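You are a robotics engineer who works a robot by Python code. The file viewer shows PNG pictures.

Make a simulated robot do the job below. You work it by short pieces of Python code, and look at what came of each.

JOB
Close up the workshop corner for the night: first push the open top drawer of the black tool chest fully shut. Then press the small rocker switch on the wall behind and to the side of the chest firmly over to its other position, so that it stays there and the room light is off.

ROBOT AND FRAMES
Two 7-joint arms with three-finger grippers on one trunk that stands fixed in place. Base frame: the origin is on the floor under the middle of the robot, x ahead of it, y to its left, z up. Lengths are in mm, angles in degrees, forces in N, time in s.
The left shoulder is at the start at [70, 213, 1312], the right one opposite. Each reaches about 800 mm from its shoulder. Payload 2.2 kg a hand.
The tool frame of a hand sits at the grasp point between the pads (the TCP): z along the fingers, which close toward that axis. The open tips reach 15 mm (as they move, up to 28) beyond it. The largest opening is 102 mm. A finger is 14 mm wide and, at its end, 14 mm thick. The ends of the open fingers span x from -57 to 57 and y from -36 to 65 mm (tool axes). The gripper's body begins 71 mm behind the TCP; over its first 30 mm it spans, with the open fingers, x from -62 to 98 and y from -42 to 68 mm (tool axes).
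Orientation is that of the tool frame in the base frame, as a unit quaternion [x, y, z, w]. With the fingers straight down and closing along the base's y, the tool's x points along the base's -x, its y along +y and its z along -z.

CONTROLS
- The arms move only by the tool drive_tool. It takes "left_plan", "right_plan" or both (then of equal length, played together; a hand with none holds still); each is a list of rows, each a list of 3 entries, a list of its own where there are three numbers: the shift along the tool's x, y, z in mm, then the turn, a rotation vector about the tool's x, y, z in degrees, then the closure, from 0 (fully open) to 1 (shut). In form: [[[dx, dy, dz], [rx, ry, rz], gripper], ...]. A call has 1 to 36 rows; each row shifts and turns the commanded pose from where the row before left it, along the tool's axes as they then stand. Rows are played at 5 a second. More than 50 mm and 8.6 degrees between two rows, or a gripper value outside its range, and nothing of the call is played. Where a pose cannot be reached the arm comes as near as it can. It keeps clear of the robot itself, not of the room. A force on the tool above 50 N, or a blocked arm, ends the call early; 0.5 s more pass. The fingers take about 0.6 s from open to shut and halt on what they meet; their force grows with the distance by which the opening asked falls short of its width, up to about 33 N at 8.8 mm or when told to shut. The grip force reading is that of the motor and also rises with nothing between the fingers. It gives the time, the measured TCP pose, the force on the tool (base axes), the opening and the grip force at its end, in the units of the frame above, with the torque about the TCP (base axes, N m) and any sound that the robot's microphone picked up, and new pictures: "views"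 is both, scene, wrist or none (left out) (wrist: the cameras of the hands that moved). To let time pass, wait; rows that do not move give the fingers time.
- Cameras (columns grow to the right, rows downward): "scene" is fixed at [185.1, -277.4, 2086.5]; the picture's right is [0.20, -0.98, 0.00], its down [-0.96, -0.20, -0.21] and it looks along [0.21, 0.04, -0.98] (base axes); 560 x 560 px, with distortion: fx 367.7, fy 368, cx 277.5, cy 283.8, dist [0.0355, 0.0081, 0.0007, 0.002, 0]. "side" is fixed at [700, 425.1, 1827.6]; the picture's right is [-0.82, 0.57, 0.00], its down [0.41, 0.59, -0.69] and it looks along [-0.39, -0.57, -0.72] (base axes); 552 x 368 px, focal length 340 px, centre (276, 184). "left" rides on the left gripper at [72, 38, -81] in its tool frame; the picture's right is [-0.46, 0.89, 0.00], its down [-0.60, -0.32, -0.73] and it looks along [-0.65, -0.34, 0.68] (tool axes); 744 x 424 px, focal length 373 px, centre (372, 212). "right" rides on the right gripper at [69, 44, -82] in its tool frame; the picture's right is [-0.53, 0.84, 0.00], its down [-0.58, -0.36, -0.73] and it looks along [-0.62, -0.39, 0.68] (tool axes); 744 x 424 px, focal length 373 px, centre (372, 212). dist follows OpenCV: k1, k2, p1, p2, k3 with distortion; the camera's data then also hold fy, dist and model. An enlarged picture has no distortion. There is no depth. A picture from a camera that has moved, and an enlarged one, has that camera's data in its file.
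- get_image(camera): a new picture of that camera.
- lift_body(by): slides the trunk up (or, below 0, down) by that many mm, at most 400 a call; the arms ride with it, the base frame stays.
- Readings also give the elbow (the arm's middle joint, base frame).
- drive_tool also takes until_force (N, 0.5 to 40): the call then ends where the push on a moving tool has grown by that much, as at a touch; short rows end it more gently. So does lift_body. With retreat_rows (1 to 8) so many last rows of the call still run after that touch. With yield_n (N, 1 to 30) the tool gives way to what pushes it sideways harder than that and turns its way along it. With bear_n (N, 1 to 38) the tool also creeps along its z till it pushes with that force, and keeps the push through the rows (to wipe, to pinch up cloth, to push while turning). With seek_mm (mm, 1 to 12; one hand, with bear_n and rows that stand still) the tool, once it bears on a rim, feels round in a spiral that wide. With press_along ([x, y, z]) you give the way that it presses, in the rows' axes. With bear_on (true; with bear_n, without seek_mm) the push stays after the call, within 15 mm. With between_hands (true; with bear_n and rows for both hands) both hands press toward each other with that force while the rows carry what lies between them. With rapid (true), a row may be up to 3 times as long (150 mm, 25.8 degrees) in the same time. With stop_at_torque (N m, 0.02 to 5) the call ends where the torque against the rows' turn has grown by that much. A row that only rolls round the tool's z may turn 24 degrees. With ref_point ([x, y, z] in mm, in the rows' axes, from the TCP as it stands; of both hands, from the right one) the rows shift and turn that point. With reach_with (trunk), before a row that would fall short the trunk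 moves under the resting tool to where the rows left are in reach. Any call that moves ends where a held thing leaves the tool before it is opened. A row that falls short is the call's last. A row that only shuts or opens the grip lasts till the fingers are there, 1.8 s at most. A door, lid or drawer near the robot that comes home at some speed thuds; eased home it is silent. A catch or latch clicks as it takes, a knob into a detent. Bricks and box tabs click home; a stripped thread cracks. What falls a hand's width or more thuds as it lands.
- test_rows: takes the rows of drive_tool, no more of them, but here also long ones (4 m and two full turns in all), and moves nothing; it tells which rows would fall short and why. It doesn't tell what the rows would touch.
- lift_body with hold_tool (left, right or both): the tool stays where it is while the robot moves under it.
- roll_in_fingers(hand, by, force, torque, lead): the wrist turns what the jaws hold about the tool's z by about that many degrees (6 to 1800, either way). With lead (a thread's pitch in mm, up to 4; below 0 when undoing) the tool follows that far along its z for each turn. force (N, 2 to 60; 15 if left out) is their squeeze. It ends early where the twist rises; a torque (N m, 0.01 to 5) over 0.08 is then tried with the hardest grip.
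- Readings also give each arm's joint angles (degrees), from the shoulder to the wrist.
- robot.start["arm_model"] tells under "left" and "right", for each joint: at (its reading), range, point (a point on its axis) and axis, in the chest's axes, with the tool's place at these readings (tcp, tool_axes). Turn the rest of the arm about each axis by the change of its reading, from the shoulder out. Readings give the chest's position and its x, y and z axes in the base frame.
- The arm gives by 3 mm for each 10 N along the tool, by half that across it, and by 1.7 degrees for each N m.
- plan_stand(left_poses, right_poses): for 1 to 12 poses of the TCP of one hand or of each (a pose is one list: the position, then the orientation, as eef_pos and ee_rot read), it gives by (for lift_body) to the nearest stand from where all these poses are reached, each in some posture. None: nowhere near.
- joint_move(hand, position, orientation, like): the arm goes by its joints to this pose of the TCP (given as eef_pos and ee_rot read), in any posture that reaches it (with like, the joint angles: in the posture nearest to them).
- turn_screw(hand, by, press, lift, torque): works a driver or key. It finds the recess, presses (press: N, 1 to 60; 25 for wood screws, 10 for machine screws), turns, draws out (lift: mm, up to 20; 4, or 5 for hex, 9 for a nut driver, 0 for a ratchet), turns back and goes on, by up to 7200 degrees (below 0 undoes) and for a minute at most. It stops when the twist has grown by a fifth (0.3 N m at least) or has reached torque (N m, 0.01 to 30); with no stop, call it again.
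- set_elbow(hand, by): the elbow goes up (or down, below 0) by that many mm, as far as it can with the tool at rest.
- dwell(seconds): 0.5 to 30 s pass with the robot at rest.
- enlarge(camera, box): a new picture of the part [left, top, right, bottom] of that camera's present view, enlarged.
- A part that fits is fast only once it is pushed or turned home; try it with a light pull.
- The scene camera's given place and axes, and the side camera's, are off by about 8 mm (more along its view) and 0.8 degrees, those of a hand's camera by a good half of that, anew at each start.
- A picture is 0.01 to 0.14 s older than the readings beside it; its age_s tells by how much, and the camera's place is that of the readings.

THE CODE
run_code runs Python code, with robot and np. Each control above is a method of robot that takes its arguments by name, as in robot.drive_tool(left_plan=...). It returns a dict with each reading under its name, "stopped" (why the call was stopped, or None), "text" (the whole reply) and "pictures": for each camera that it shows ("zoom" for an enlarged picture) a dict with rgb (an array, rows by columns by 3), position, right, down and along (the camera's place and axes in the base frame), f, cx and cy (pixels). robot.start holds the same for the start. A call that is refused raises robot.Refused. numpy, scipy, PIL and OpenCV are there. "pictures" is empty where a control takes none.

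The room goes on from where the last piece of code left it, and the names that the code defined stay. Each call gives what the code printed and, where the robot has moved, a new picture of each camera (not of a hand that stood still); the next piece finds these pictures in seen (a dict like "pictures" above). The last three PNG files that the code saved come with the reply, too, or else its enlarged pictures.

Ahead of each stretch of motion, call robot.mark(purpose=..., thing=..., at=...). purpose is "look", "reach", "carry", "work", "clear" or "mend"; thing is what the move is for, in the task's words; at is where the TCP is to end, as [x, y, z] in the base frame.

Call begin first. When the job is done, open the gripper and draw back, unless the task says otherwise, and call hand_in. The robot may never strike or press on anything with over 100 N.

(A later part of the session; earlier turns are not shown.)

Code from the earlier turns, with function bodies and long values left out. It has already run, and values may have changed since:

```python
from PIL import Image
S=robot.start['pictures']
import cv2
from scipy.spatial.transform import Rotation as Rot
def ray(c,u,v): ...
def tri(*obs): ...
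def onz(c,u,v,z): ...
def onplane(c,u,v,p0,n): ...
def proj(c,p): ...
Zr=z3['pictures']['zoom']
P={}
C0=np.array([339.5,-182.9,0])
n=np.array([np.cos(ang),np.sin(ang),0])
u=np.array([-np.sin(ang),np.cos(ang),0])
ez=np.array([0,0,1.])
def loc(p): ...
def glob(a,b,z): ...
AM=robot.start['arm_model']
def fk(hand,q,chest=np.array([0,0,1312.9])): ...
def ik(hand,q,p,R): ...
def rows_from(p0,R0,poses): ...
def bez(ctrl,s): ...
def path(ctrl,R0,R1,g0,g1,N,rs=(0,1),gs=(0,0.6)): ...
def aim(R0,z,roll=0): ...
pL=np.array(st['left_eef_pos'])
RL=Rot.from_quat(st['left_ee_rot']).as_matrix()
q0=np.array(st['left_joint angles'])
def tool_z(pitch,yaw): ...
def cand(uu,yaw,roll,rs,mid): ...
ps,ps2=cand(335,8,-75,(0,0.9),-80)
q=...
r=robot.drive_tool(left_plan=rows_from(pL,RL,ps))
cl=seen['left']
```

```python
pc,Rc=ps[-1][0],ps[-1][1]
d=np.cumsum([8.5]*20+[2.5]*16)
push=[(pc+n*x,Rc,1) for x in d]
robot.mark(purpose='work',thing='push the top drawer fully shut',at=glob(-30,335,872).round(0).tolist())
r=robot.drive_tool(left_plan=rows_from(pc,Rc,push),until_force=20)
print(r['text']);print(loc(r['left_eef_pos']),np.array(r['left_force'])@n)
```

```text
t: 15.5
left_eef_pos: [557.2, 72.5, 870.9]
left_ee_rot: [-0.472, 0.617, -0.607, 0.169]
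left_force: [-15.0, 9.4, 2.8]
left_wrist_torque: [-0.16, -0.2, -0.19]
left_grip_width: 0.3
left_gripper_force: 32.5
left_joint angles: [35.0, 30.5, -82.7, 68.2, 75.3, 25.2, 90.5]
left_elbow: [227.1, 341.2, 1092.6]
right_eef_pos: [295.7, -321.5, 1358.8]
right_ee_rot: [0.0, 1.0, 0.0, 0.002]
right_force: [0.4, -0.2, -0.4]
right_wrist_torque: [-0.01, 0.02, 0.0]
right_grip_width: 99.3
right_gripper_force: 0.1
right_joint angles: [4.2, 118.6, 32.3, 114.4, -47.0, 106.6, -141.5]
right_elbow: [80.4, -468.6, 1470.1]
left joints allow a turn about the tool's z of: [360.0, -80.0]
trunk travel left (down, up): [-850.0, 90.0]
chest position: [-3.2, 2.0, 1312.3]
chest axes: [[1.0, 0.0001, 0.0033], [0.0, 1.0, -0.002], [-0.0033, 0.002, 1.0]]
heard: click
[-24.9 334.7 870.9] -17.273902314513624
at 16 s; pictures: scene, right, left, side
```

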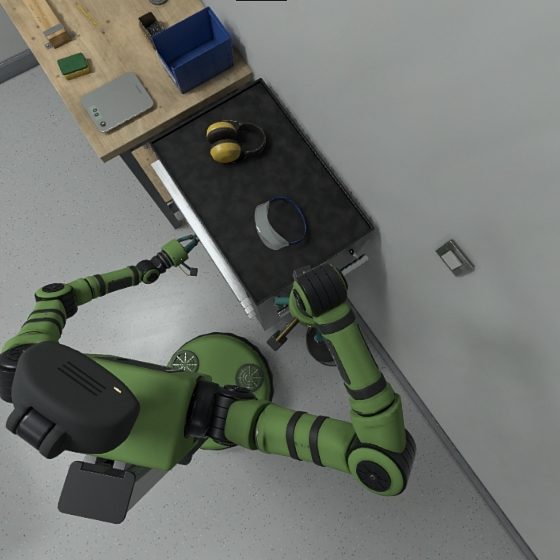

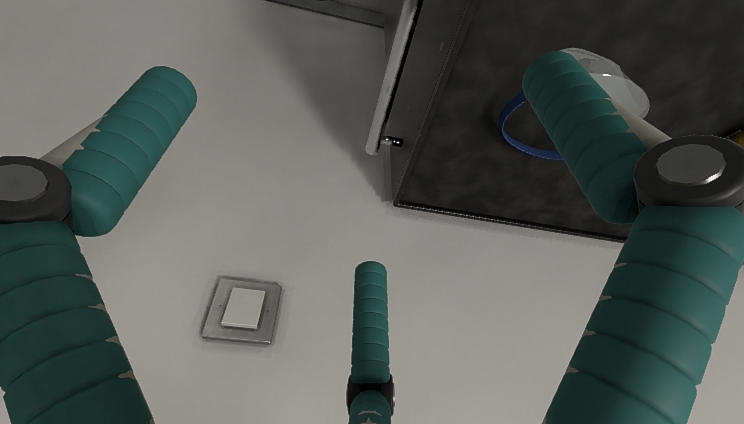

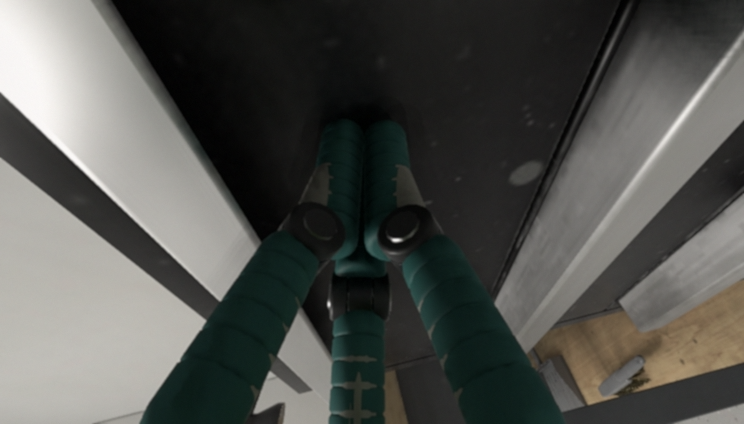

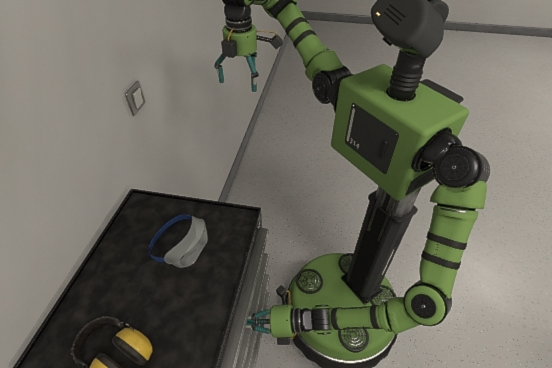

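```python
print(r['stopped'])
a=robot.enlarge(camera='scene',box=[235,295,280,340])
b=robot.enlarge(camera='side',box=[230,200,310,260])
c=robot.enlarge(camera='scene',box=[135,135,195,235])
```

```text
None
at 16 s; pictures: 025_zoom.png, 026_zoom.png, 027_zoom.png
```

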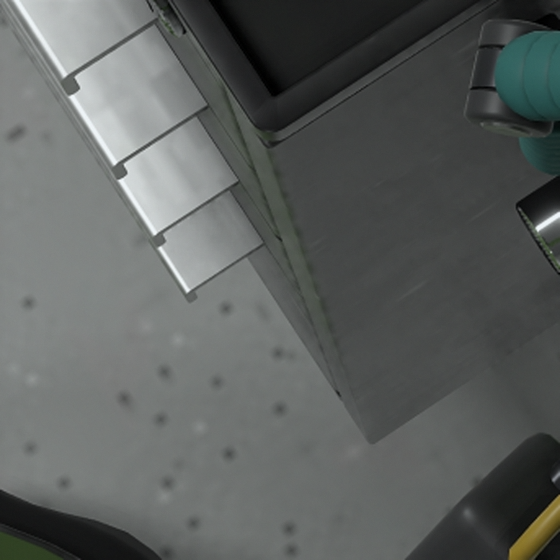

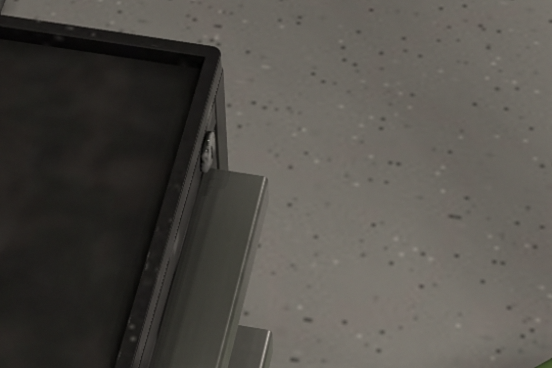

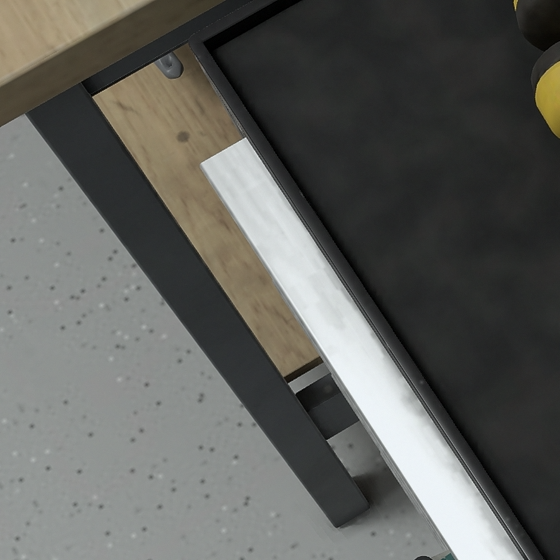

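```python
pcur=push[-1][0]
back=[(pcur-n*x,Rc,g) for x,g in [(12,1),(35,1),(65,1),(95,0.7),(122,0.35),(142,0),(150,0)]]
print(robot.test_rows(left_plan=rows_from(pcur,Rc,back))['text'])
robot.mark(purpose='clear',thing='top drawer of the black tool chest',at=back[-1][0].round(0).tolist())
r=robot.drive_tool(left_plan=rows_from(pcur,Rc,back))
print(r['text']);print(loc(r['left_eef_pos']))
pR=np.array(r['right_eef_pos']);RR0=Rot.from_quat(r['right_ee_rot']).as_matrix();qR=np.array(r['right_joint angles'])
print(loc(pR))
rngR=np.array(AM['right']['range'])
def candR(pitch,yaw,roll,rs,mid):
    R1=aim(RR0,tool_z(pitch,yaw),roll);tip=glob(450,-210,1220);p1=tip-R1[:,2]*28-n*60
    m=(pR+p1)/2+np.array(mid)@np.array([n,u,ez])
    ps=path([pR,m,p1],RR0,R1,0,1,16,rs=rs,gs=(0.2,0.9))
    return ps,[(p1+n*d,R1,1) for d in (35,70)]
res=[]
for pitch in (10,20):
 for yaw in (-12,0,12):
  for roll in (-60,-30,0,30,60):
   for mid in ((0,0,-30),(40,-30,-20)):
      a,b=candR(pitch,yaw,roll,(0,1),mid)
      q=qR;Q=[q]
      for p,R,g in a+b:
        q=ik('right',q,p,R);Q.append(q)
      Q=np.array(Q);mar=min((Q-rngR[:,0]).min(),(rngR[:,1]-Q).min())
      res.append((float(round(np.abs(np.diff(Q,axis=0)).max(),1)),round(np.abs(np.diff(Q,axis=0)).sum()),float(round(mar,1)),pitch,yaw,roll,mid,Q[-1].round(0),float(Q[:,3].max().round())))
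for x in sorted([x for x in res if x[2]>0],key=lambda x:x[1])[:25]:print(x)
```

```text
every row is in reach
t: 17.6
left_eef_pos: [456.9, 173.3, 870.5]
left_ee_rot: [-0.474, 0.616, -0.605, 0.171]
left_force: [-0.4, -0.1, 0.2]
left_wrist_torque: [0.02, 0.02, 0.0]
left_grip_width: 100.1
left_gripper_force: 0.1
left_joint angles: [26.0, 51.8, -85.7, 86.6, 72.1, 35.6, 91.4]
left_elbow: [162.0, 432.5, 1125.1]
right_eef_pos: [300.4, -324.4, 1356.6]
right_ee_rot: [0.001, 1.0, 0.0, -0.001]
right_force: [0.1, -0.2, -0.6]
right_wrist_torque: [0.02, 0.0, 0.02]
right_grip_width: 99.3
right_gripper_force: 0.0
right_joint angles: [4.2, 118.7, 32.3, 114.3, -47.0, 106.6, -141.6]
right_elbow: [80.4, -468.6, 1470.1]
left joints allow a turn about the tool's z of: [360.0, -80.0]
trunk travel left (down, up): [-850.0, 90.0]
chest position: [-0.1, -0.2, 1313.4]
chest axes: [[1.0, 0.0, 0.0001], [0.0, 1.0, -0.0001], [-0.0001, 0.0001, 1.0]]
[-167.1  335.8  870.5]
[  71.7 -128.1 1356.6]
at 18 s; pictures: scene, right, left, side
```

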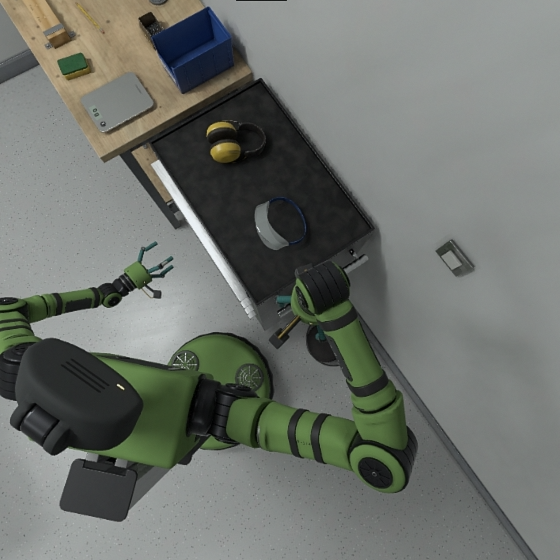

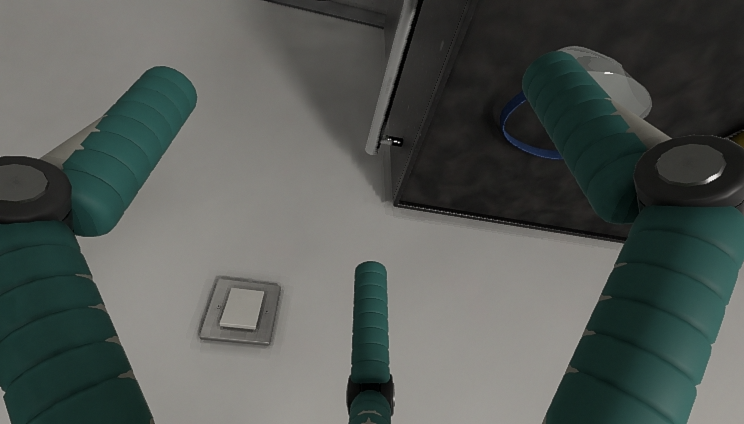

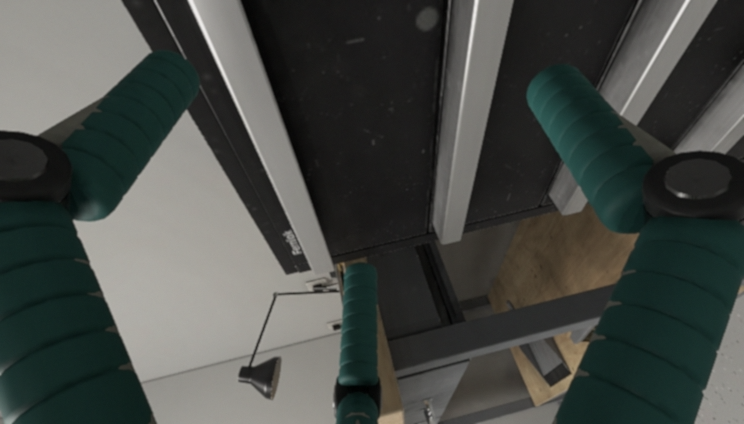

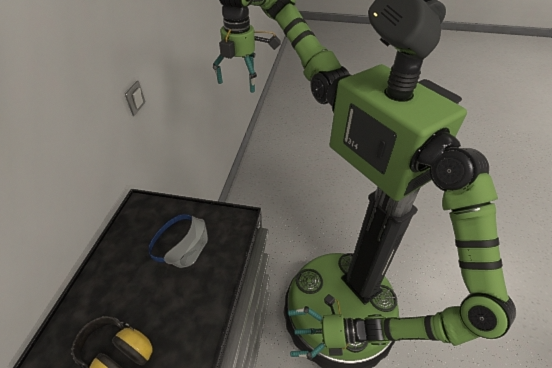

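```python
a1=robot.enlarge(camera='scene',box=[235,295,280,340])
for x in sorted(res,key=lambda x:-x[2])[:8]:print(x)
a,b=candR(15,0,0,(0,1),(0,0,-30));q=qR
for p,R,g in a+b:
    q=ik('right',q,p,R);print(loc(p),q.round(0),loc(fk('right',q)[2][3]),loc(fk('right',q)[2][5]))
print(robot.test_rows(right_plan=rows_from(pR,RR0,a+b))['text'])
```

```text
(12.3, 417, -3.2, 20, 0, 30, (0, 0, -30), array([   7.,   58.,   22.,  104., -166.,   68., -154.]), 131.0)
(11.5, 424, -4.5, 20, 12, 30, (0, 0, -30), array([  10.,   48.,   35.,  102., -152.,   64., -171.]), 130.0)
(12.2, 418, -4.7, 20, 0, 30, (40, -30, -20), array([   8.,   56.,   22.,  104., -166.,   69., -157.]), 130.0)
(11.9, 431, -5.1, 20, 0, 60, (0, 0, -30), array([  11.,   52.,   24.,  104., -168.,   70., -132.]), 131.0)
(14.6, 404, -5.2, 20, -12, 0, (0, 0, -30), array([  18.,   74.,   -6.,  102., -168.,   77., -168.]), 129.0)
(11.0, 422, -5.7, 20, 12, 60, (0, 0, -30), array([  14.,   43.,   36.,  102., -154.,   67., -146.]), 129.0)
(12.2, 473, -5.8, 10, 12, 30, (0, 0, -30), array([   8.,   39.,   39.,  104., -157.,   52., -176.]), 134.0)
(13.9, 400, -6.1, 20, -12, 0, (40, -30, -20), array([  17.,   72.,   -5.,  102., -169.,   77., -169.]), 128.0)
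[  77.  -129.6 1353.2] [   4.  118.   32.  115.  -49.  106. -142.] [  20.7 -386.7 1469.4] [  71.9 -129.3 1566.6]
[  89.  -132.9 1345.6] [   5.  116.   31.  117.  -53.  106. -142.] [  22.9 -390.9 1461.8] [  71.6 -132.7 1558.4]
[ 107.8 -138.2 1334.1] [   7.  114.   29.  119.  -60.  105. -142.] [  26.8 -397.1 1448.5] [  71.3 -138.  1544.4]
[ 128.2 -144.  1322.1] [   8.  110.   27.  122.  -68.  105. -143.] [  31.8 -403.4 1431.4] [  71.7 -143.7 1528. ]
[ 148.8 -149.8 1310.7] [  10.  106.   25.  125.  -77.  106. -143.] [  37.6 -408.8 1410.6] [  72.7 -149.6 1510.1]
[ 169.7 -155.6 1299.7] [  13.  101.   22.  128.  -87.  107. -145.] [  44.8 -412.4 1384. ] [  74.8 -155.4 1490.9]
[ 190.8 -161.6 1289.2] [  16.   94.   19.  130.  -98.  110. -147.] [  54.3 -411.6 1347.3] [  77.9 -161.4 1470.4]
[ 212.2 -167.6 1279.2] [  16.   83.   20.  132. -111.  115. -153.] [  64.7 -401.7 1296.7] [  82.4 -167.4 1448.8]
[ 233.7 -173.7 1269.8] [  12.   75.   25.  133. -124.  116. -161.] [  64.5 -393.7 1254.9] [  88.2 -173.5 1426.1]
[ 255.5 -179.8 1261. ] [   5.   70.   29.  134. -135.  113. -167.] [  56.2 -392.1 1224.5] [  95.7 -179.7 1402.5]
[ 277.5 -186.  1252.7] [  -0.   65.   32.  133. -145.  106. -172.] [  44.1 -393.3 1200.4] [ 104.8 -185.9 1378.2]
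[ 299.8 -192.2 1245.1] [  -5.   61.   34.  132. -153.   98. -175.] [  30.7 -395.3 1180.6] [ 115.7 -192.2 1353.4]
[ 322.2 -198.5 1238.1] [  -8.   58.   34.  130. -160.   89. -177.] [  17.8 -396.7 1164.5] [ 128.6 -198.5 1328.2]
[ 343.2 -204.5 1232.2] [ -10.   55.   33.  127. -167.   80. -178.] [   7.4 -396.8 1152.4] [ 142.4 -204.5 1304.5]
[ 356.9 -208.3 1228.7] [ -11.   54.   33.  124. -171.   74. -177.] [   2.1 -395.9 1145.6] [ 152.2 -208.3 1289.3]
[ 363.  -210.  1227.2] [ -11.   53.   32.  123. -172.   72. -177.] [   0.1 -395.2 1142.9] [ 156.7 -210.  1282.6]
[ 398.  -210.  1227.2] [  -6.   57.   28.  114. -171.   67. -177.] [  18.  -389.5 1156.3] [ 191.7 -210.  1282.6]
[ 433.  -210.  1227.2] [  -0.   60.   22.  105. -170.   62. -176.] [  36.  -382.  1171.2] [ 226.7 -210.  1282.6]
right hand would fall short: row 15, 16 (row 15: joint 5 at its end (1 is at the shoulder); short by 5.0 mm and 1.0 degrees; another posture of the arm reaches the last pose; with reach_with the robot looks for a place from which the rows are in reach)
at 18 s; pictures: scene, side, 031_zoom.png
```

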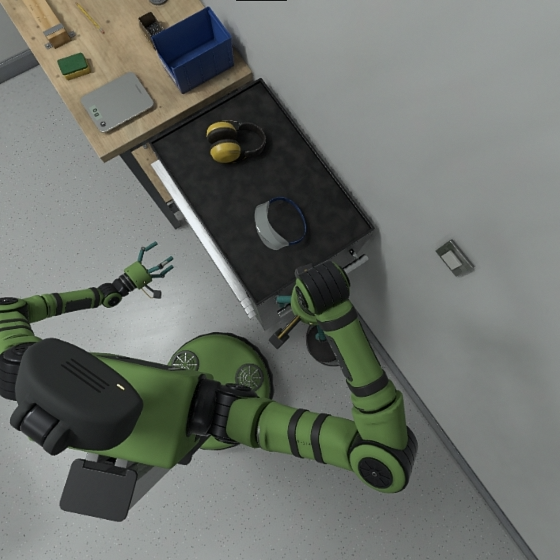

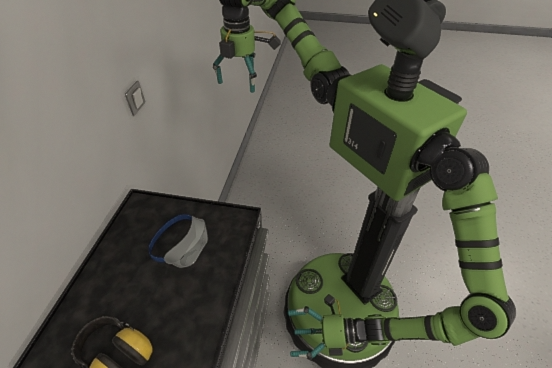

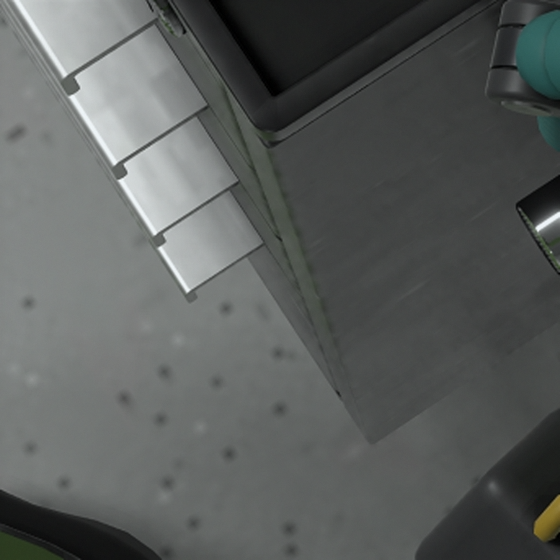

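```python
res=[]
for pitch in (15,22):
 for yaw in (0,10,20):
  for roll in (15,45,75):
   for mid in ((0,0,-30),(-30,-60,-100),(40,-40,-110),(0,-90,-40)):
    for rs in ((0,1),(0,0.75)):
      a,b=candR(pitch,yaw,roll,rs,mid)
      q=qR;Q=[q]
      for p,R,g in a+b:
        q=ik('right',q,p,R);Q.append(q)
      Q=np.array(Q);mar=min((Q-rngR[:,0]).min(),(rngR[:,1]-Q).min())
      res.append((float(round(np.abs(np.diff(Q,axis=0)).max(),1)),round(np.abs(np.diff(Q,axis=0)).sum()),float(round(mar,1)),pitch,yaw,roll,rs,mid,Q[-1].round(0),float(Q[:,3].max().round())))
for x in sorted([x for x in res if x[2]>2],key=lambda x:x[1])[:25]:print(x)
```

```text
at 18 s; pictures: none, as the robot has not moved
```

```python
for x in sorted(res,key=lambda x:-x[2])[:8]:print(x)
def margins(hand,q,p,R):
    # sweep the self-motion
    rg=np.array(AM[hand]['range']);out=[]
    for sgn in (1,-1):
        qq=np.array(q,float);prev=None
        for k in range(30):
            pp,RR,pts,axs=fk(hand,qq);J=np.vstack([np.cross(axs,pp-pts).T/300,axs.T]);v=np.linalg.svd(J)[2][-1]
            v=v*(np.sign(v@prev) if prev is not None else sgn);prev=v
            qq=ik(hand,qq+v*8,p,R);out.append((sgn*(k+1),min((qq-rg[:,0]).min(),(rg[:,1]-qq).min()),qq.copy(),fk(hand,qq)[2][3]))
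    return sorted(out,key=lambda o:o[0])
for c in [(20,12,45,(0,1),(0,0,-30)),(20,20,45,(0,1),(0,0,-30)),(20,12,45,(0,0.75),(0,0,-30)),(15,15,60,(0,1),(0,0,-30)),(20,5,45,(0,1),(0,0,-30))]:
    a,b=candR(*c);q=qR;Q=[]
    for p,R,g in a+b:q=ik('right',q,p,R);Q.append(q)
    print(c,robot.test_rows(right_plan=rows_from(pR,RR0,a+b))['text'],np.min(Q,0).round(),np.max(Q,0).round())
a,b=candR(20,12,45,(0,1),(0,0,-30));q=qR
for p,R,g in a+b:
    q=ik('right',q,p,R);print(loc(p),q.round(0),loc(fk('right',q)[2][3]))
for o in margins('right',q,p,R)[::3]:print(o[0],round(o[1]),o[2].round(),loc(o[3]))
```

```text
(12.2, 405, -1.2, 22, 0, 15, (0, 1), (0, 0, -30), array([   6.,   62.,   20.,  103., -162.,   69., -166.]), 130.0)
(11.7, 414, -3.5, 22, 0, 45, (0, 1), (0, 0, -30), array([  10.,   57.,   22.,  103., -164.,   71., -143.]), 130.0)
(15.3, 448, -4.0, 22, 0, 15, (0, 0.75), (0, 0, -30), array([   4.,   64.,   20.,  103., -161.,   68., -164.]), 140.0)
(11.2, 413, -4.6, 22, 10, 45, (0, 1), (0, 0, -30), array([  12.,   49.,   33.,  102., -155.,   68., -155.]), 129.0)
(11.5, 431, -4.7, 22, 0, 75, (0, 1), (0, 0, -30), array([  14.,   51.,   24.,  103., -167.,   72., -120.]), 130.0)
(14.5, 451, -5.3, 22, 0, 45, (0, 0.75), (0, 0, -30), array([   8.,   60.,   21.,  103., -163.,   70., -139.]), 140.0)
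(10.7, 411, -5.4, 22, 20, 45, (0, 1), (0, 0, -30), array([  16.,   45.,   40.,   97., -143.,   69., -165.]), 126.0)
(11.6, 446, -5.5, 15, 10, 45, (0, 1), (0, 0, -30), array([  11.,   42.,   36.,  104., -159.,   60., -159.]), 132.0)
(20, 12, 45, (0, 1), (0, 0, -30)) every row is in reach [   3.   39.   24.  102. -154.   66. -158.] [  22.  117.   45.  129.  -49.  120. -134.]
(20, 20, 45, (0, 1), (0, 0, -30)) every row is in reach [   5.   36.   25.   98. -144.   67. -167.] [  22.  117.   49.  127.  -49.  121. -135.]
(20, 12, 45, (0, 0.75), (0, 0, -30)) every row is in reach [  -0.   38.   25.  102. -155.   65. -157.] [  23.  117.   45.  140.  -49.  122. -129.]
(15, 15, 60, (0, 1), (0, 0, -30)) every row is in reach [   5.   31.   25.  102. -152.   62. -154.] [  22.  117.   49.  130.  -49.  121. -131.]
(20, 5, 45, (0, 1), (0, 0, -30)) every row is in reach [  -0.   44.   23.  103. -163.   67. -150.] [  21.  118.   40.  131.  -49.  119. -133.]
[  77.1 -129.7 1353.2] [   5.  117.   32.  115.  -49.  106. -141.] [  21.2 -388.6 1466.8]
[  89.1 -133.3 1345.7] [   7.  114.   30.  117.  -53.  106. -140.] [  24.4 -396.4 1452.8]
[ 108.  -138.9 1334.3] [  10.  109.   28.  119.  -60.  105. -138.] [  30.4 -406.9 1427.9]
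[ 128.6 -145.1 1322.5] [  14.  103.   26.  121.  -68.  106. -136.] [  38.8 -414.4 1395.3]
[ 149.3 -151.3 1311.2] [  19.   94.   24.  124.  -77.  110. -134.] [  50.6 -414.5 1353.7]
[ 170.3 -157.5 1300.4] [  22.   84.   25.  126.  -88.  116. -134.] [  64.2 -402.9 1303.2]
[ 191.5 -163.9 1290.1] [  20.   75.   30.  127.  -99.  120. -138.] [  69.5 -388.6 1259.3]
[ 212.9 -170.3 1280.3] [  16.   68.   35.  128. -110.  120. -142.] [  66.  -379.6 1225.4]
[ 234.6 -176.7 1271.1] [  12.   63.   39.  129. -119.  117. -146.] [  57.6 -374.  1197.4]
[ 256.5 -183.3 1262.4] [   9.   58.   42.  129. -127.  112. -150.] [  46.7 -369.8 1173. ]
[ 278.6 -189.9 1254.4] [   6.   53.   44.  129. -134.  105. -153.] [  34.7 -365.4 1151.6]
[ 300.9 -196.5 1246.9] [   4.   49.   45.  127. -140.   98. -154.] [  22.8 -359.9 1132.9]
[ 323.4 -203.3 1240.1] [   3.   45.   45.  125. -145.   90. -156.] [  12.2 -352.7 1116.7]
[ 344.5 -209.6 1234.4] [   3.   42.   44.  123. -150.   82. -156.] [   4.  -344.2 1103.8]
[ 358.2 -213.7 1231. ] [   3.   40.   44.  121. -153.   77. -156.] [   0.  -337.8 1096.7]
[ 364.3 -215.5 1229.6] [   3.   39.   43.  120. -154.   74. -156.] [  -1.4 -334.7 1093.8]
[ 399.3 -215.5 1229.6] [   7.   42.   40.  111. -154.   70. -157.] [  16.9 -331.4 1107.2]
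[ 434.3 -215.5 1229.6] [  12.   45.   36.  102. -153.   66. -158.] [  35.3 -326.9 1122.7]
-30 -134 [ 135.   20.  128.  102. -213.   47. -306.] [  64.1 -155.1 1496.6]
-27 -119 [ 124.   13.  120.  102. -212.   55. -291.] [  69.3 -100.8 1462. ]
-24 -104 [ 111.    7.  110.  102. -209.   63. -276.] [  72.7  -59.4 1411.5]
-21 -90 [  98.    4.   99.  102. -204.   69. -262.] [  73.9  -35.8 1350.9]
-18 -75 [  85.    3.   87.  102. -197.   74. -247.] [  72.7  -32.  1286.5]
-15 -61 [  71.    5.   76.  102. -190.   78. -233.] [  69.3  -48.1 1224.3]
-12 -46 [  59.    9.   66.  102. -182.   79. -218.] [  64.   -82.8 1169.9]
-9 -31 [  46.   16.   56.  102. -174.   79. -203.] [  57.2 -133.3 1128.5]
-6 -16 [  35.   24.   48.  102. -166.   76. -188.] [  49.7 -195.3 1105.1]
-3 -1 [  23.   34.   41.  102. -159.   72. -173.] [  42.  -262.4 1102.9]
1 12 [   8.   49.   34.  102. -152.   63. -154.] [  33.3 -346.3 1133.8]
4 16 [  -5.   61.   33.  102. -148.   56. -139.] [  29.  -394.4 1176.8]
7 17 [ -20.   70.   37.  102. -147.   49. -126.] [  26.9 -423.1 1223.4]
10 17 [ -38.   76.   47.  102. -147.   45. -116.] [  26.5 -435.2 1258.8]
13 9 [ -57.   79.   61.  102. -148.   42. -110.] [  26.6 -439.5 1282.3]
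16 -9 [ -75.   80.   75.  102. -149.   40. -105.] [  26.8 -440.9 1299.4]
19 -27 [ -93.   81.   90.  102. -150.   38. -101.] [  27.2 -441.  1314. ]
22 -45 [-111.   80.  105.  102. -151.   37.  -96.] [  27.7 -440.  1328.6]
25 -63 [-129.   79.  120.  102. -153.   35.  -90.] [  28.4 -437.6 1345.6]
28 -80 [-146.   76.  133.  102. -156.   33.  -82.] [  29.6 -432.1 1368. ]
at 18 s; pictures: scene, side
```

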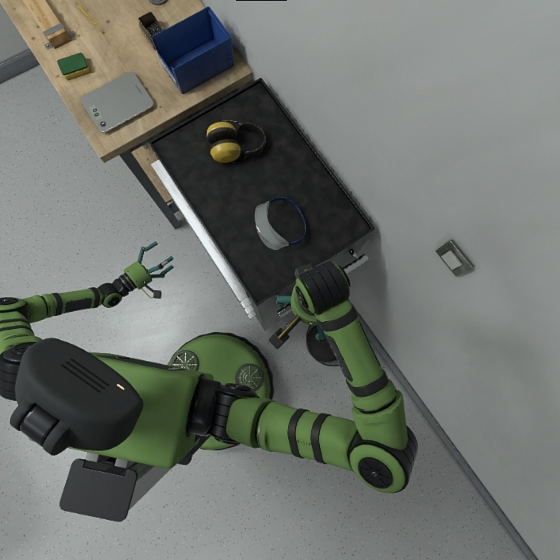

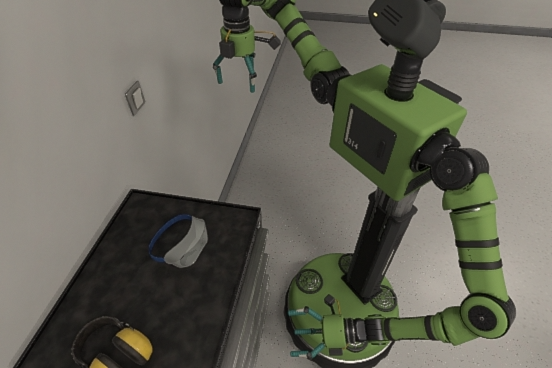

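```python
for roll in (0,15,30,45,60,75):
    R1=aim(RR0,tool_z(20,10),roll);v=R1.T@n
    print(roll,round(np.degrees(np.arctan2(v[1],v[0]))%360),[loc(C0+R1@np.array([8*np.cos(t),8*np.sin(t),0])) for t in np.radians([90,210,330])],'cam',loc(C0+R1@[69,44,-82]))
for c in [(20,10,45,(0,0.9),(0,0,10)),(20,10,60,(0,0.9),(0,0,10)),(20,10,75,(0,0.9),(0,0,10)),(20,10,30,(0,0.9),(0,0,10))]:
    a,b=candR(*c);q=qR;Q=[]
    for p,R,g in a+b:q=ik('right',q,p,R);Q.append(q)
    rows=rows_from(pR,RR0,a+b)
    print(c,robot.test_rows(right_plan=rows)['text'],np.min(Q,0).round(),np.max(Q,0).round(),max(np.linalg.norm(x[1]) for x in rows))
```

```text
0 242 [array([-2.7,  6.2, -4.3]), array([2.6, 1.1, 7.5]), array([ 0.1, -7.3, -3.2])] cam [-102.9  -21.2  -48.8]
15 227 [array([-2.2,  7.3, -2.5]), array([ 2.9, -1. ,  7.4]), array([-0.7, -6.3, -4.9])] cam [-105.9   -0.1  -46.9]
30 212 [array([-1.6,  7.8, -0.6]), array([ 3. , -2.9,  6.8]), array([-1.4, -4.9, -6.2])] cam [-106.9   20.   -39.9]
45 197 [array([-0.9,  7.8,  1.4]), array([ 3. , -4.7,  5.7]), array([-2.1, -3.1, -7.1])] cam [-105.8   37.9  -28.3]
60 182 [array([-0.1,  7.3,  3.2]), array([ 2.7, -6.2,  4.3]), array([-2.6, -1.1, -7.5])] cam [-102.6   52.3  -12.8]
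75 167 [array([0.7, 6.3, 4.9]), array([ 2.2, -7.3,  2.5]), array([-2.9,  1. , -7.4])] cam [-97.6  62.2   5.4]
(20, 10, 45, (0, 0.9), (0, 0, 10)) every row is in reach [   2.   41.   24.  102. -157.   65. -156.] [  23.  118.   43.  131.  -49.  119. -134.] 6.67569830130152
(20, 10, 60, (0, 0.9), (0, 0, 10)) every row is in reach [   4.   39.   24.  102. -158.   67. -143.] [  24.  117.   44.  131.  -49.  120. -129.] 7.3279322219845895
(20, 10, 75, (0, 0.9), (0, 0, 10)) every row is in reach [   5.   37.   24.  102. -158.   68. -140.] [  25.  117.   45.  131.  -49.  120. -125.] 8.08756036206222
(20, 10, 30, (0, 0.9), (0, 0, 10)) every row is in reach [  -1.   42.   24.  102. -156.   64. -168.] [  21.  118.   43.  131.  -49.  119. -138.] 6.166820088992381
at 18 s; pictures: scene, side
```

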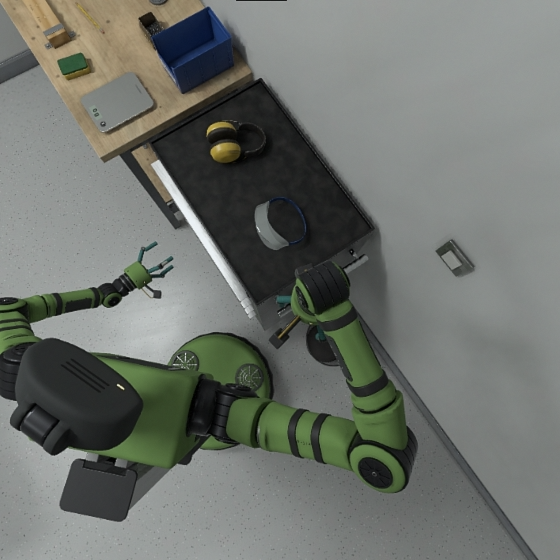

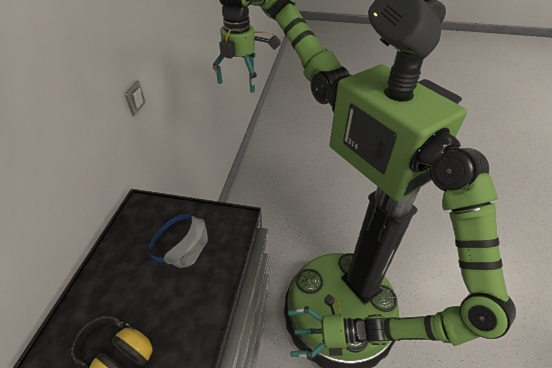

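```python
R2=aim(RR0,tool_z(20,10),45)
lead=np.array([8*np.cos(np.radians(210)),8*np.sin(np.radians(210)),21.])
p2=glob(450-7-45,-210,1221)-R2@lead
m=(pR+p2)/2+5*ez
pa=path([pR,m,p2],RR0,R2,0,1,16,rs=(0,0.92),gs=(0.2,0.85))
rows=rows_from(pR,RR0,pa)
t=robot.test_rows(right_plan=rows_from(pR,RR0,pa+[(p2+n*d,R2,1) for d in (30,60)]))['text'];print(t)
if 'every row' in t:
    robot.mark(purpose='reach',thing='rocker switch on the wall',at=p2.round(0).tolist())
    r=robot.drive_tool(right_plan=rows)
    print(r['text']);print(loc(r['right_eef_pos']),loc(p2))
```

```text
every row is in reach
t: 21.2
left_eef_pos: [457.1, 173.3, 870.5]
left_ee_rot: [-0.474, 0.616, -0.605, 0.172]
left_force: [0.4, -1.3, -0.2]
left_wrist_torque: [0.0, -0.04, 0.0]
left_grip_width: 100.1
left_gripper_force: 0.0
left_joint angles: [26.0, 51.5, -85.9, 85.9, 71.8, 35.8, 91.8]
left_elbow: [161.9, 430.7, 1126.1]
right_eef_pos: [459.9, -597.0, 1224.5]
right_ee_rot: [0.313, 0.756, -0.121, 0.562]
right_force: [-0.7, 0.3, -0.1]
right_wrist_torque: [0.0, 0.02, -0.02]
right_grip_width: 0.0
right_gripper_force: 32.9
right_joint angles: [62.5, 106.4, -72.3, 117.2, -160.6, 45.4, -83.3]
right_elbow: [20.0, -508.0, 1352.6]
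right joints allow a turn about the tool's z of: [310.0, -100.0]
trunk travel left (down, up): [-850.0, 90.0]
chest position: [-0.4, 0.4, 1313.3]
chest axes: [[1.0, 0.0, 0.0001], [0.0, 1.0, 0.0], [-0.0001, 0.0, 1.0]]
[ 376.9 -209.7 1224.5] [ 375.6 -208.7 1222.5]
at 21 s; pictures: scene, right, side
```

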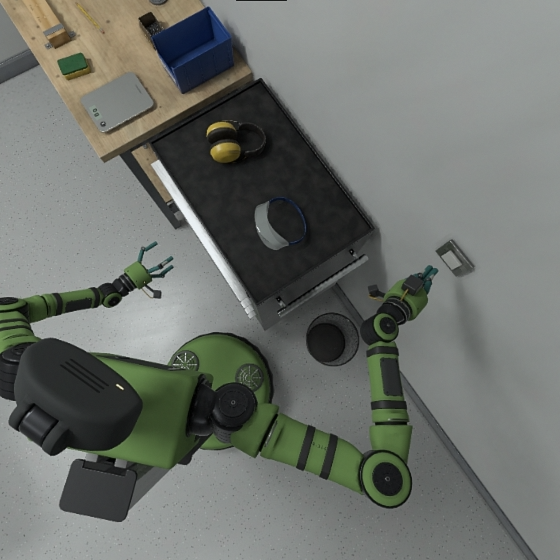

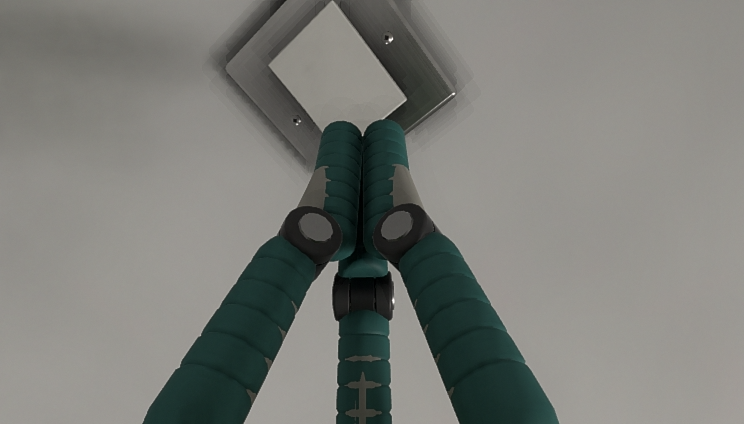

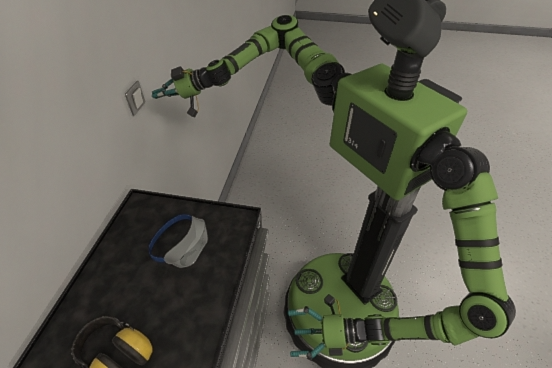

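```python
cr=seen['right']
print('pred',[(k,proj(cr,P[k][0])) for k in ('screw+','screw-','rt+','rt-','rb+','rb-')])
for k,o in [('screw+',[(cr,389,39),(Zr,486,218)]),('screw-',[(cr,297,121),(Zr,281,197)]),('rt+',[(cr,406,99),(Zr,438,281)]),('rb+',[(cr,333,0),(Zr,473,133)]),('rb-',[(cr,269,65),(Zr,337,118)])]:
    p,e=tri(*o);print(k,loc(p),e,'old',loc(P[k][0]))
e1=robot.enlarge(camera='scene',box=[410,230,480,300])['pictures']['zoom']
e2=robot.enlarge(camera='side',box=[105,68,195,128])['pictures']['zoom']
e3=robot.enlarge(camera='right',box=[210,0,490,160])['pictures']['zoom']
Rm=Rot.from_quat(r['right_ee_rot']).as_matrix();pm=np.array(r['right_eef_pos'])
for t in (90,210,330):
    c_=pm+Rm@np.array([8*np.cos(np.radians(t)),8*np.sin(np.radians(t)),21.]);print(t,loc(c_),proj(e1,c_),proj(e2,c_),proj(e3,c_))
```

```text
pred [('screw+', array([406.8,  60.3])), ('screw-', array([314.2, 142. ])), ('rt+', array([424.6, 120.6])), ('rt-', array([357.7, 175.5])), ('rb+', array([353. ,  24.6])), ('rb-', array([289.2,  89. ]))]
screw+ [ 474.6 -184.5 1191.9] [2.7, 2.7] old [ 458.1 -180.2 1204.3]
screw- [ 478.4 -249.6 1190.8] [1.6, 1.6] old [ 457.1 -240.6 1205.1]
rt+ [ 466.  -194.3 1218.7] [2.4, 2.4] old [ 450.  -189.3 1230.1]
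rb+ [ 477.2 -194.8 1160.8] [2.6, 2.6] old [ 455.2 -189.4 1177.5]
rb- [ 479.3 -240.5 1160.1] [1.2, 1.2] old [ 453.7 -231.  1178.7]
90 [ 395.4 -198.4 1218.7] [195.9 308.6] [299.5 194.8] [470.8 384.8]
210 [ 399.2 -210.9 1223.1] [238.2 331.8] [300.6 174.4] [420.8 457.7]
330 [ 394.3 -209.3 1210.3] [204.1 346.5] [314.1 197.8] [362.3 388.2]
at 21 s; pictures: 048_zoom.png, 049_zoom.png, 050_zoom.png
```

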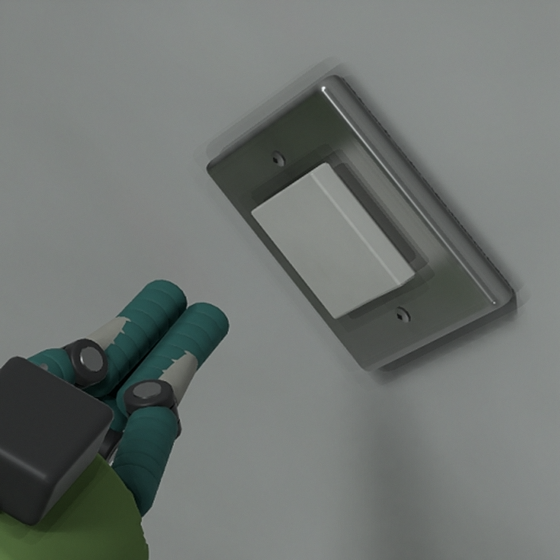

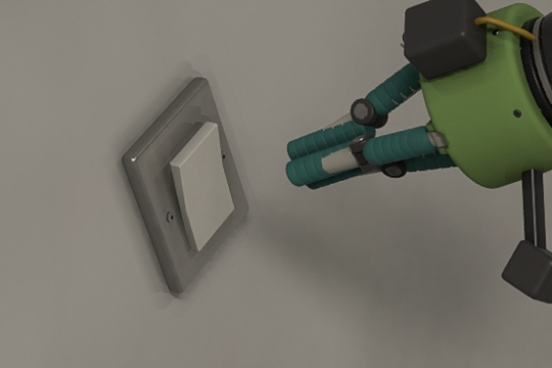

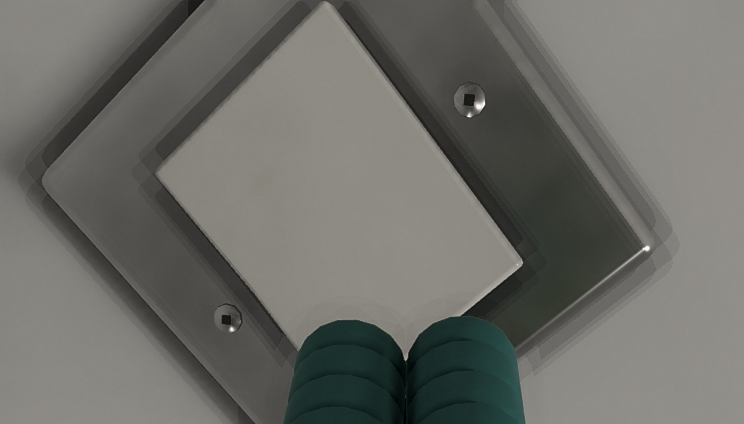

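```python
o1=np.array([31,8.7]);o2=np.array([0,23.])
pts={'screw+':((278,159),(170,217),(469,100)),'screw-':((403,314),(223,157),(227,319)),'rt+':((311,172),(180,167),(523,263)),'rt-':((402,286),(218,125),None),'rb+':((251,212),(198,251),(326,1)),'rb-':((335,318),(234,208),(156,174))}
W={}
for k,(a_,b_,c_) in pts.items():
    ob=[(e1,*(np.array(a_)+o1)),(e2,*(np.array(b_)+o2))]
    p,e=tri(*ob);s=f'{k} fixed {loc(p)} {e}'
    if c_:
        p,e=tri(*ob,(e3,*c_));s+=f' all {loc(p)} {e}'
    W[k]=p;print(s)
print('cam pose in tool',Rm.T@(e3['position']-pm))
```

```text
screw+ fixed [ 469.  -182.5 1191.8] [1.3, 1.3] all [ 469.3 -182.5 1191.1] [1.3, 1.5, 0.6]
screw- fixed [ 468.3 -243.5 1192.1] [0.5, 0.5] all [ 468.8 -244.3 1191.1] [0.7, 0.8, 0.7]
rt+ fixed [ 459.1 -191.1 1218.6] [1.0, 1.0] all [ 459.2 -191.1 1218.4] [1.1, 1.1, 0.3]
rt- fixed [ 458.8 -234.5 1218.6] [0.6, 0.6]
rb+ fixed [ 466.  -191.9 1164.1] [1.2, 1.2] all [ 466.3 -191.7 1163.3] [1.2, 1.5, 0.7]
rb- fixed [ 465.3 -234.4 1164.8] [0.8, 0.8] all [ 465.9 -235.1 1163.5] [0.8, 1.2, 0.6]
cam pose in tool [ 67.8  44.7 -81.1]
at 21 s; pictures: none, as the robot has not moved
```

```python
lead_now=loc(pm+Rm@lead);corr=u*(-213-lead_now[1])+ez*(1209-lead_now[2]);print(corr)
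dd=[4,9,14,19,24,29,34,39,43,46.5,49.5]+list(np.arange(51.5,72,2))
def sm(x):x=np.clip(x,0,1);return x*(2-x)
press=[(p2+n*x+corr*sm(x/40),R2,1) for x in dd]
rows=rows_from(p2,R2,press)
t=robot.test_rows(right_plan=rows)['text'];print(t)
if 'every row' in t:
    robot.mark(purpose='work',thing='press the rocker switch over to its other position',at=(pm+corr+n*59).round(0).tolist())
    r=robot.drive_tool(right_plan=rows,until_force=14)
    print(r['text']);print(r['stopped'],loc(r['right_eef_pos']),np.array(r['right_force'])@n)
    print('lead',loc(np.array(r['right_eef_pos'])+Rot.from_quat(r['right_ee_rot']).as_matrix()@lead))
```

```text
[ -1.5  -1.5 -14.1]
every row is in reach
t: 26.2
left_eef_pos: [455.6, 174.6, 870.8]
left_ee_rot: [-0.474, 0.616, -0.605, 0.172]
left_force: [0.0, 0.8, -0.1]
left_wrist_torque: [0.0, 0.01, 0.02]
left_grip_width: 100.1
left_gripper_force: 0.0
left_joint angles: [26.0, 51.5, -85.9, 85.9, 71.7, 35.8, 91.9]
left_elbow: [161.9, 430.7, 1126.1]
right_eef_pos: [501.5, -639.8, 1208.2]
right_ee_rot: [0.314, 0.757, -0.121, 0.561]
right_force: [-3.4, 2.4, -0.8]
right_wrist_torque: [0.01, -0.03, -0.01]
right_grip_width: 0.0
right_gripper_force: 33.2
right_joint angles: [60.6, 97.6, -70.7, 101.1, -158.7, 38.6, -88.5]
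right_elbow: [62.7, -514.0, 1328.4]
right joints allow a turn about the tool's z of: [270.0, -100.0]
trunk travel left (down, up): [-852.0, 88.0]
chest position: [-1.2, 0.8, 1316.3]
chest axes: [[1.0, 0.0, 0.0012], [0.0, 1.0, -0.0009], [-0.0012, 0.0009, 1.0]]
heard: click
stopped in row 22 (right hand): the force on the tool changed by as much as was asked; the commanded pose now lies on the row's line, as far along as the tool got
stopped in row 22 (right hand): the force on the tool changed by as much as was asked; the commanded pose now lies on the row's line, as far along as the tool got [ 436.5 -210.8 1208.2] -4.104865497913384
lead [ 458.9 -212.1 1206.7]
at 26 s; pictures: scene, right, side
```

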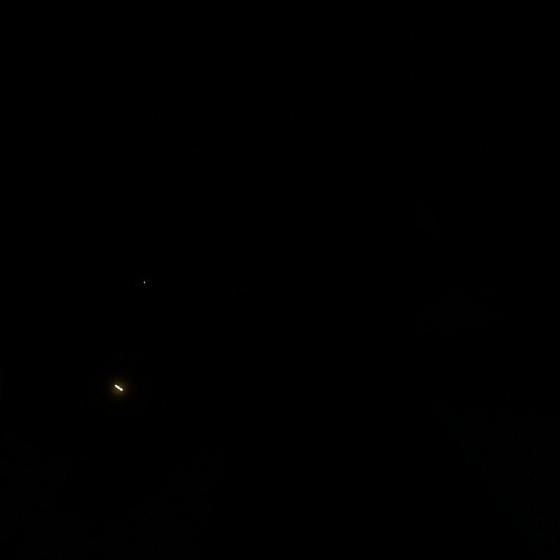

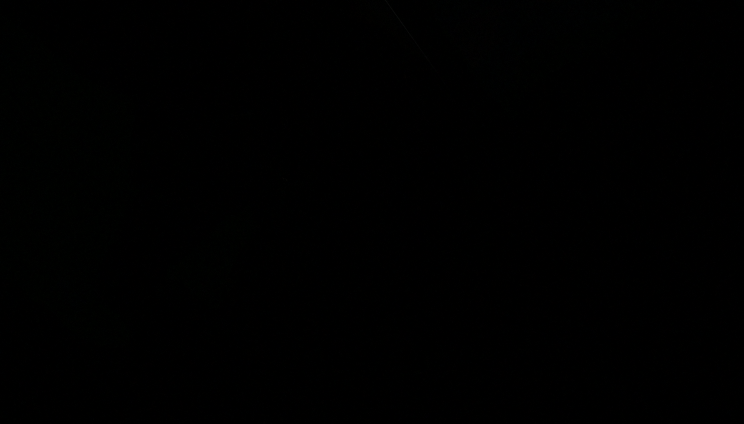

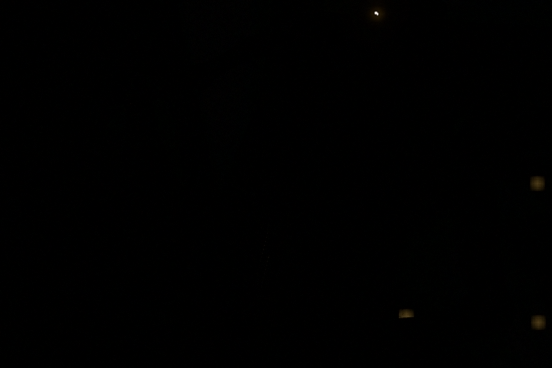

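```python
pn=np.array(r['right_eef_pos']);Rn=Rot.from_quat(r['right_ee_rot']).as_matrix()
bk=[(pn-n*x,Rn,g) for x,g in [(8,1),(24,1),(46,0.8),(68,0.5),(88,0.2),(102,0),(108,0)]]
rows=rows_from(pn,Rn,bk)
t=robot.test_rows(right_plan=rows)['text'];print(t)
if 'every row' in t:
    robot.mark(purpose='clear',thing='rocker switch on the wall',at=bk[-1][0].round(0).tolist())
    r=robot.drive_tool(right_plan=rows)
    print(r['text']);print(loc(r['right_eef_pos']))
    for cam in ('scene','side','right'):
        ims=np.mean([robot.get_image(camera=cam)['pictures'][cam]['rgb'].astype(float) for _ in range(4)],0)
        print(cam,'mean',ims.mean().round(2),'start',S[cam]['rgb'].mean().round(1))
        g=cv2.GaussianBlur(ims.mean(2),(0,0),1.2)
        Image.fromarray(np.clip(g/np.percentile(g,99)*230,0,255).astype(np.uint8)).save(f'dark_{cam}.png')
```

```text
every row is in reach
t: 28.1
left_eef_pos: [456.4, 173.4, 869.3]
left_ee_rot: [-0.474, 0.617, -0.605, 0.171]
left_force: [0.1, -0.6, -0.5]
left_wrist_torque: [0.01, -0.04, 0.0]
left_grip_width: 100.1
left_gripper_force: 0.2
left_joint angles: [26.0, 51.4, -85.9, 85.9, 71.7, 35.9, 91.9]
left_elbow: [161.9, 430.7, 1126.1]
right_eef_pos: [426.0, -563.9, 1208.7]
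right_ee_rot: [0.314, 0.756, -0.122, 0.561]
right_force: [0.0, 0.3, 0.3]
right_wrist_torque: [-0.02, -0.02, 0.03]
right_grip_width: 100.3
right_gripper_force: 0.0
right_joint angles: [87.8, 110.8, -95.7, 128.2, -164.1, 52.5, -86.8]
right_elbow: [-10.5, -504.3, 1315.4]
right joints allow a turn about the tool's z of: [310.0, -80.0]
trunk travel left (down, up): [-852.0, 88.0]
chest position: [-0.4, 0.1, 1314.3]
chest axes: [[1.0, 0.0, 0.0], [0.0, 1.0, -0.0002], [0.0, 0.0002, 1.0]]
[ 329.5 -210.  1208.7]
scene mean 0.38 start 106.5
side mean 0.4 start 100.6
right mean 0.33 start 99.4
at 28 s; pictures: scene, right, side, dark_scene.png, dark_side.png, dark_right.png
```

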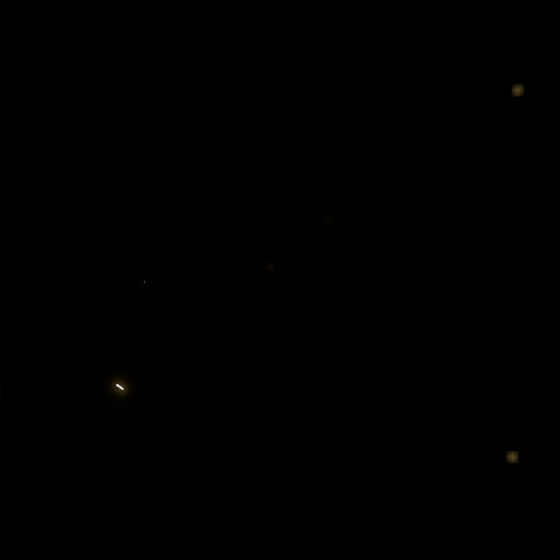

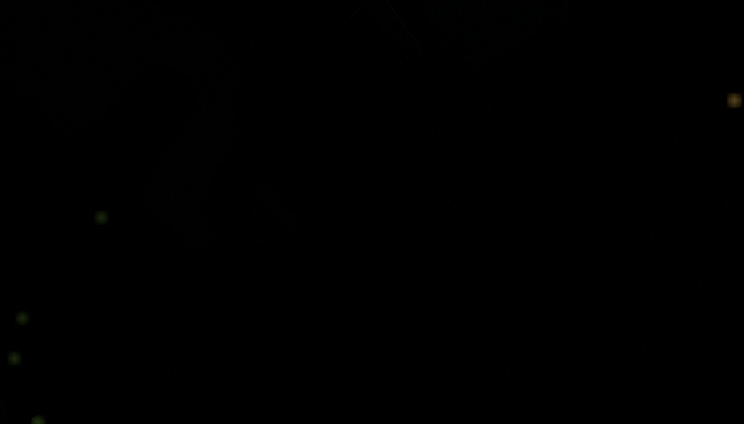

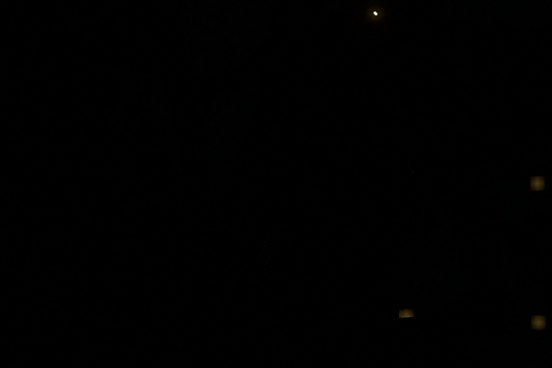

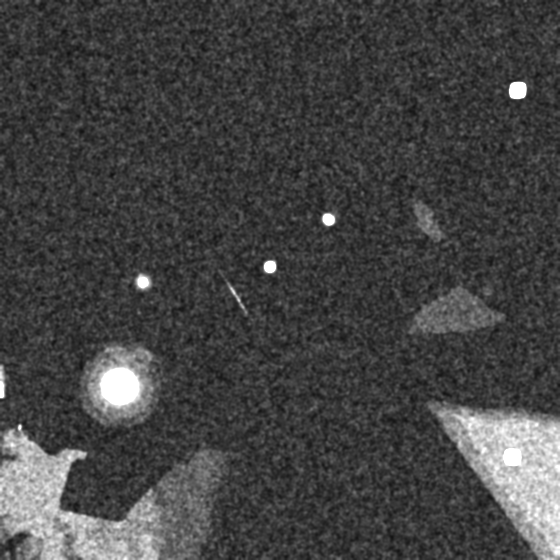

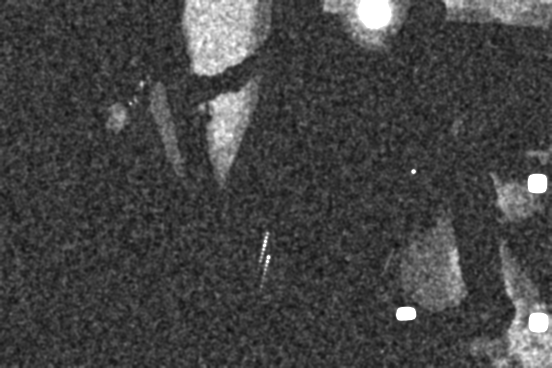

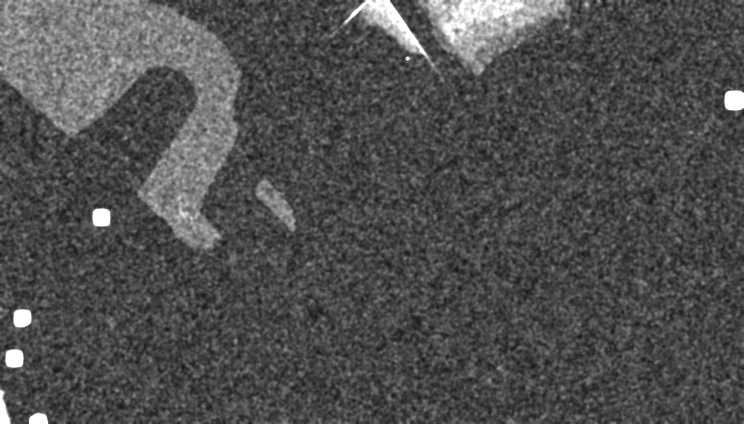

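Request:
hand_in()

```text
Handed in.
```

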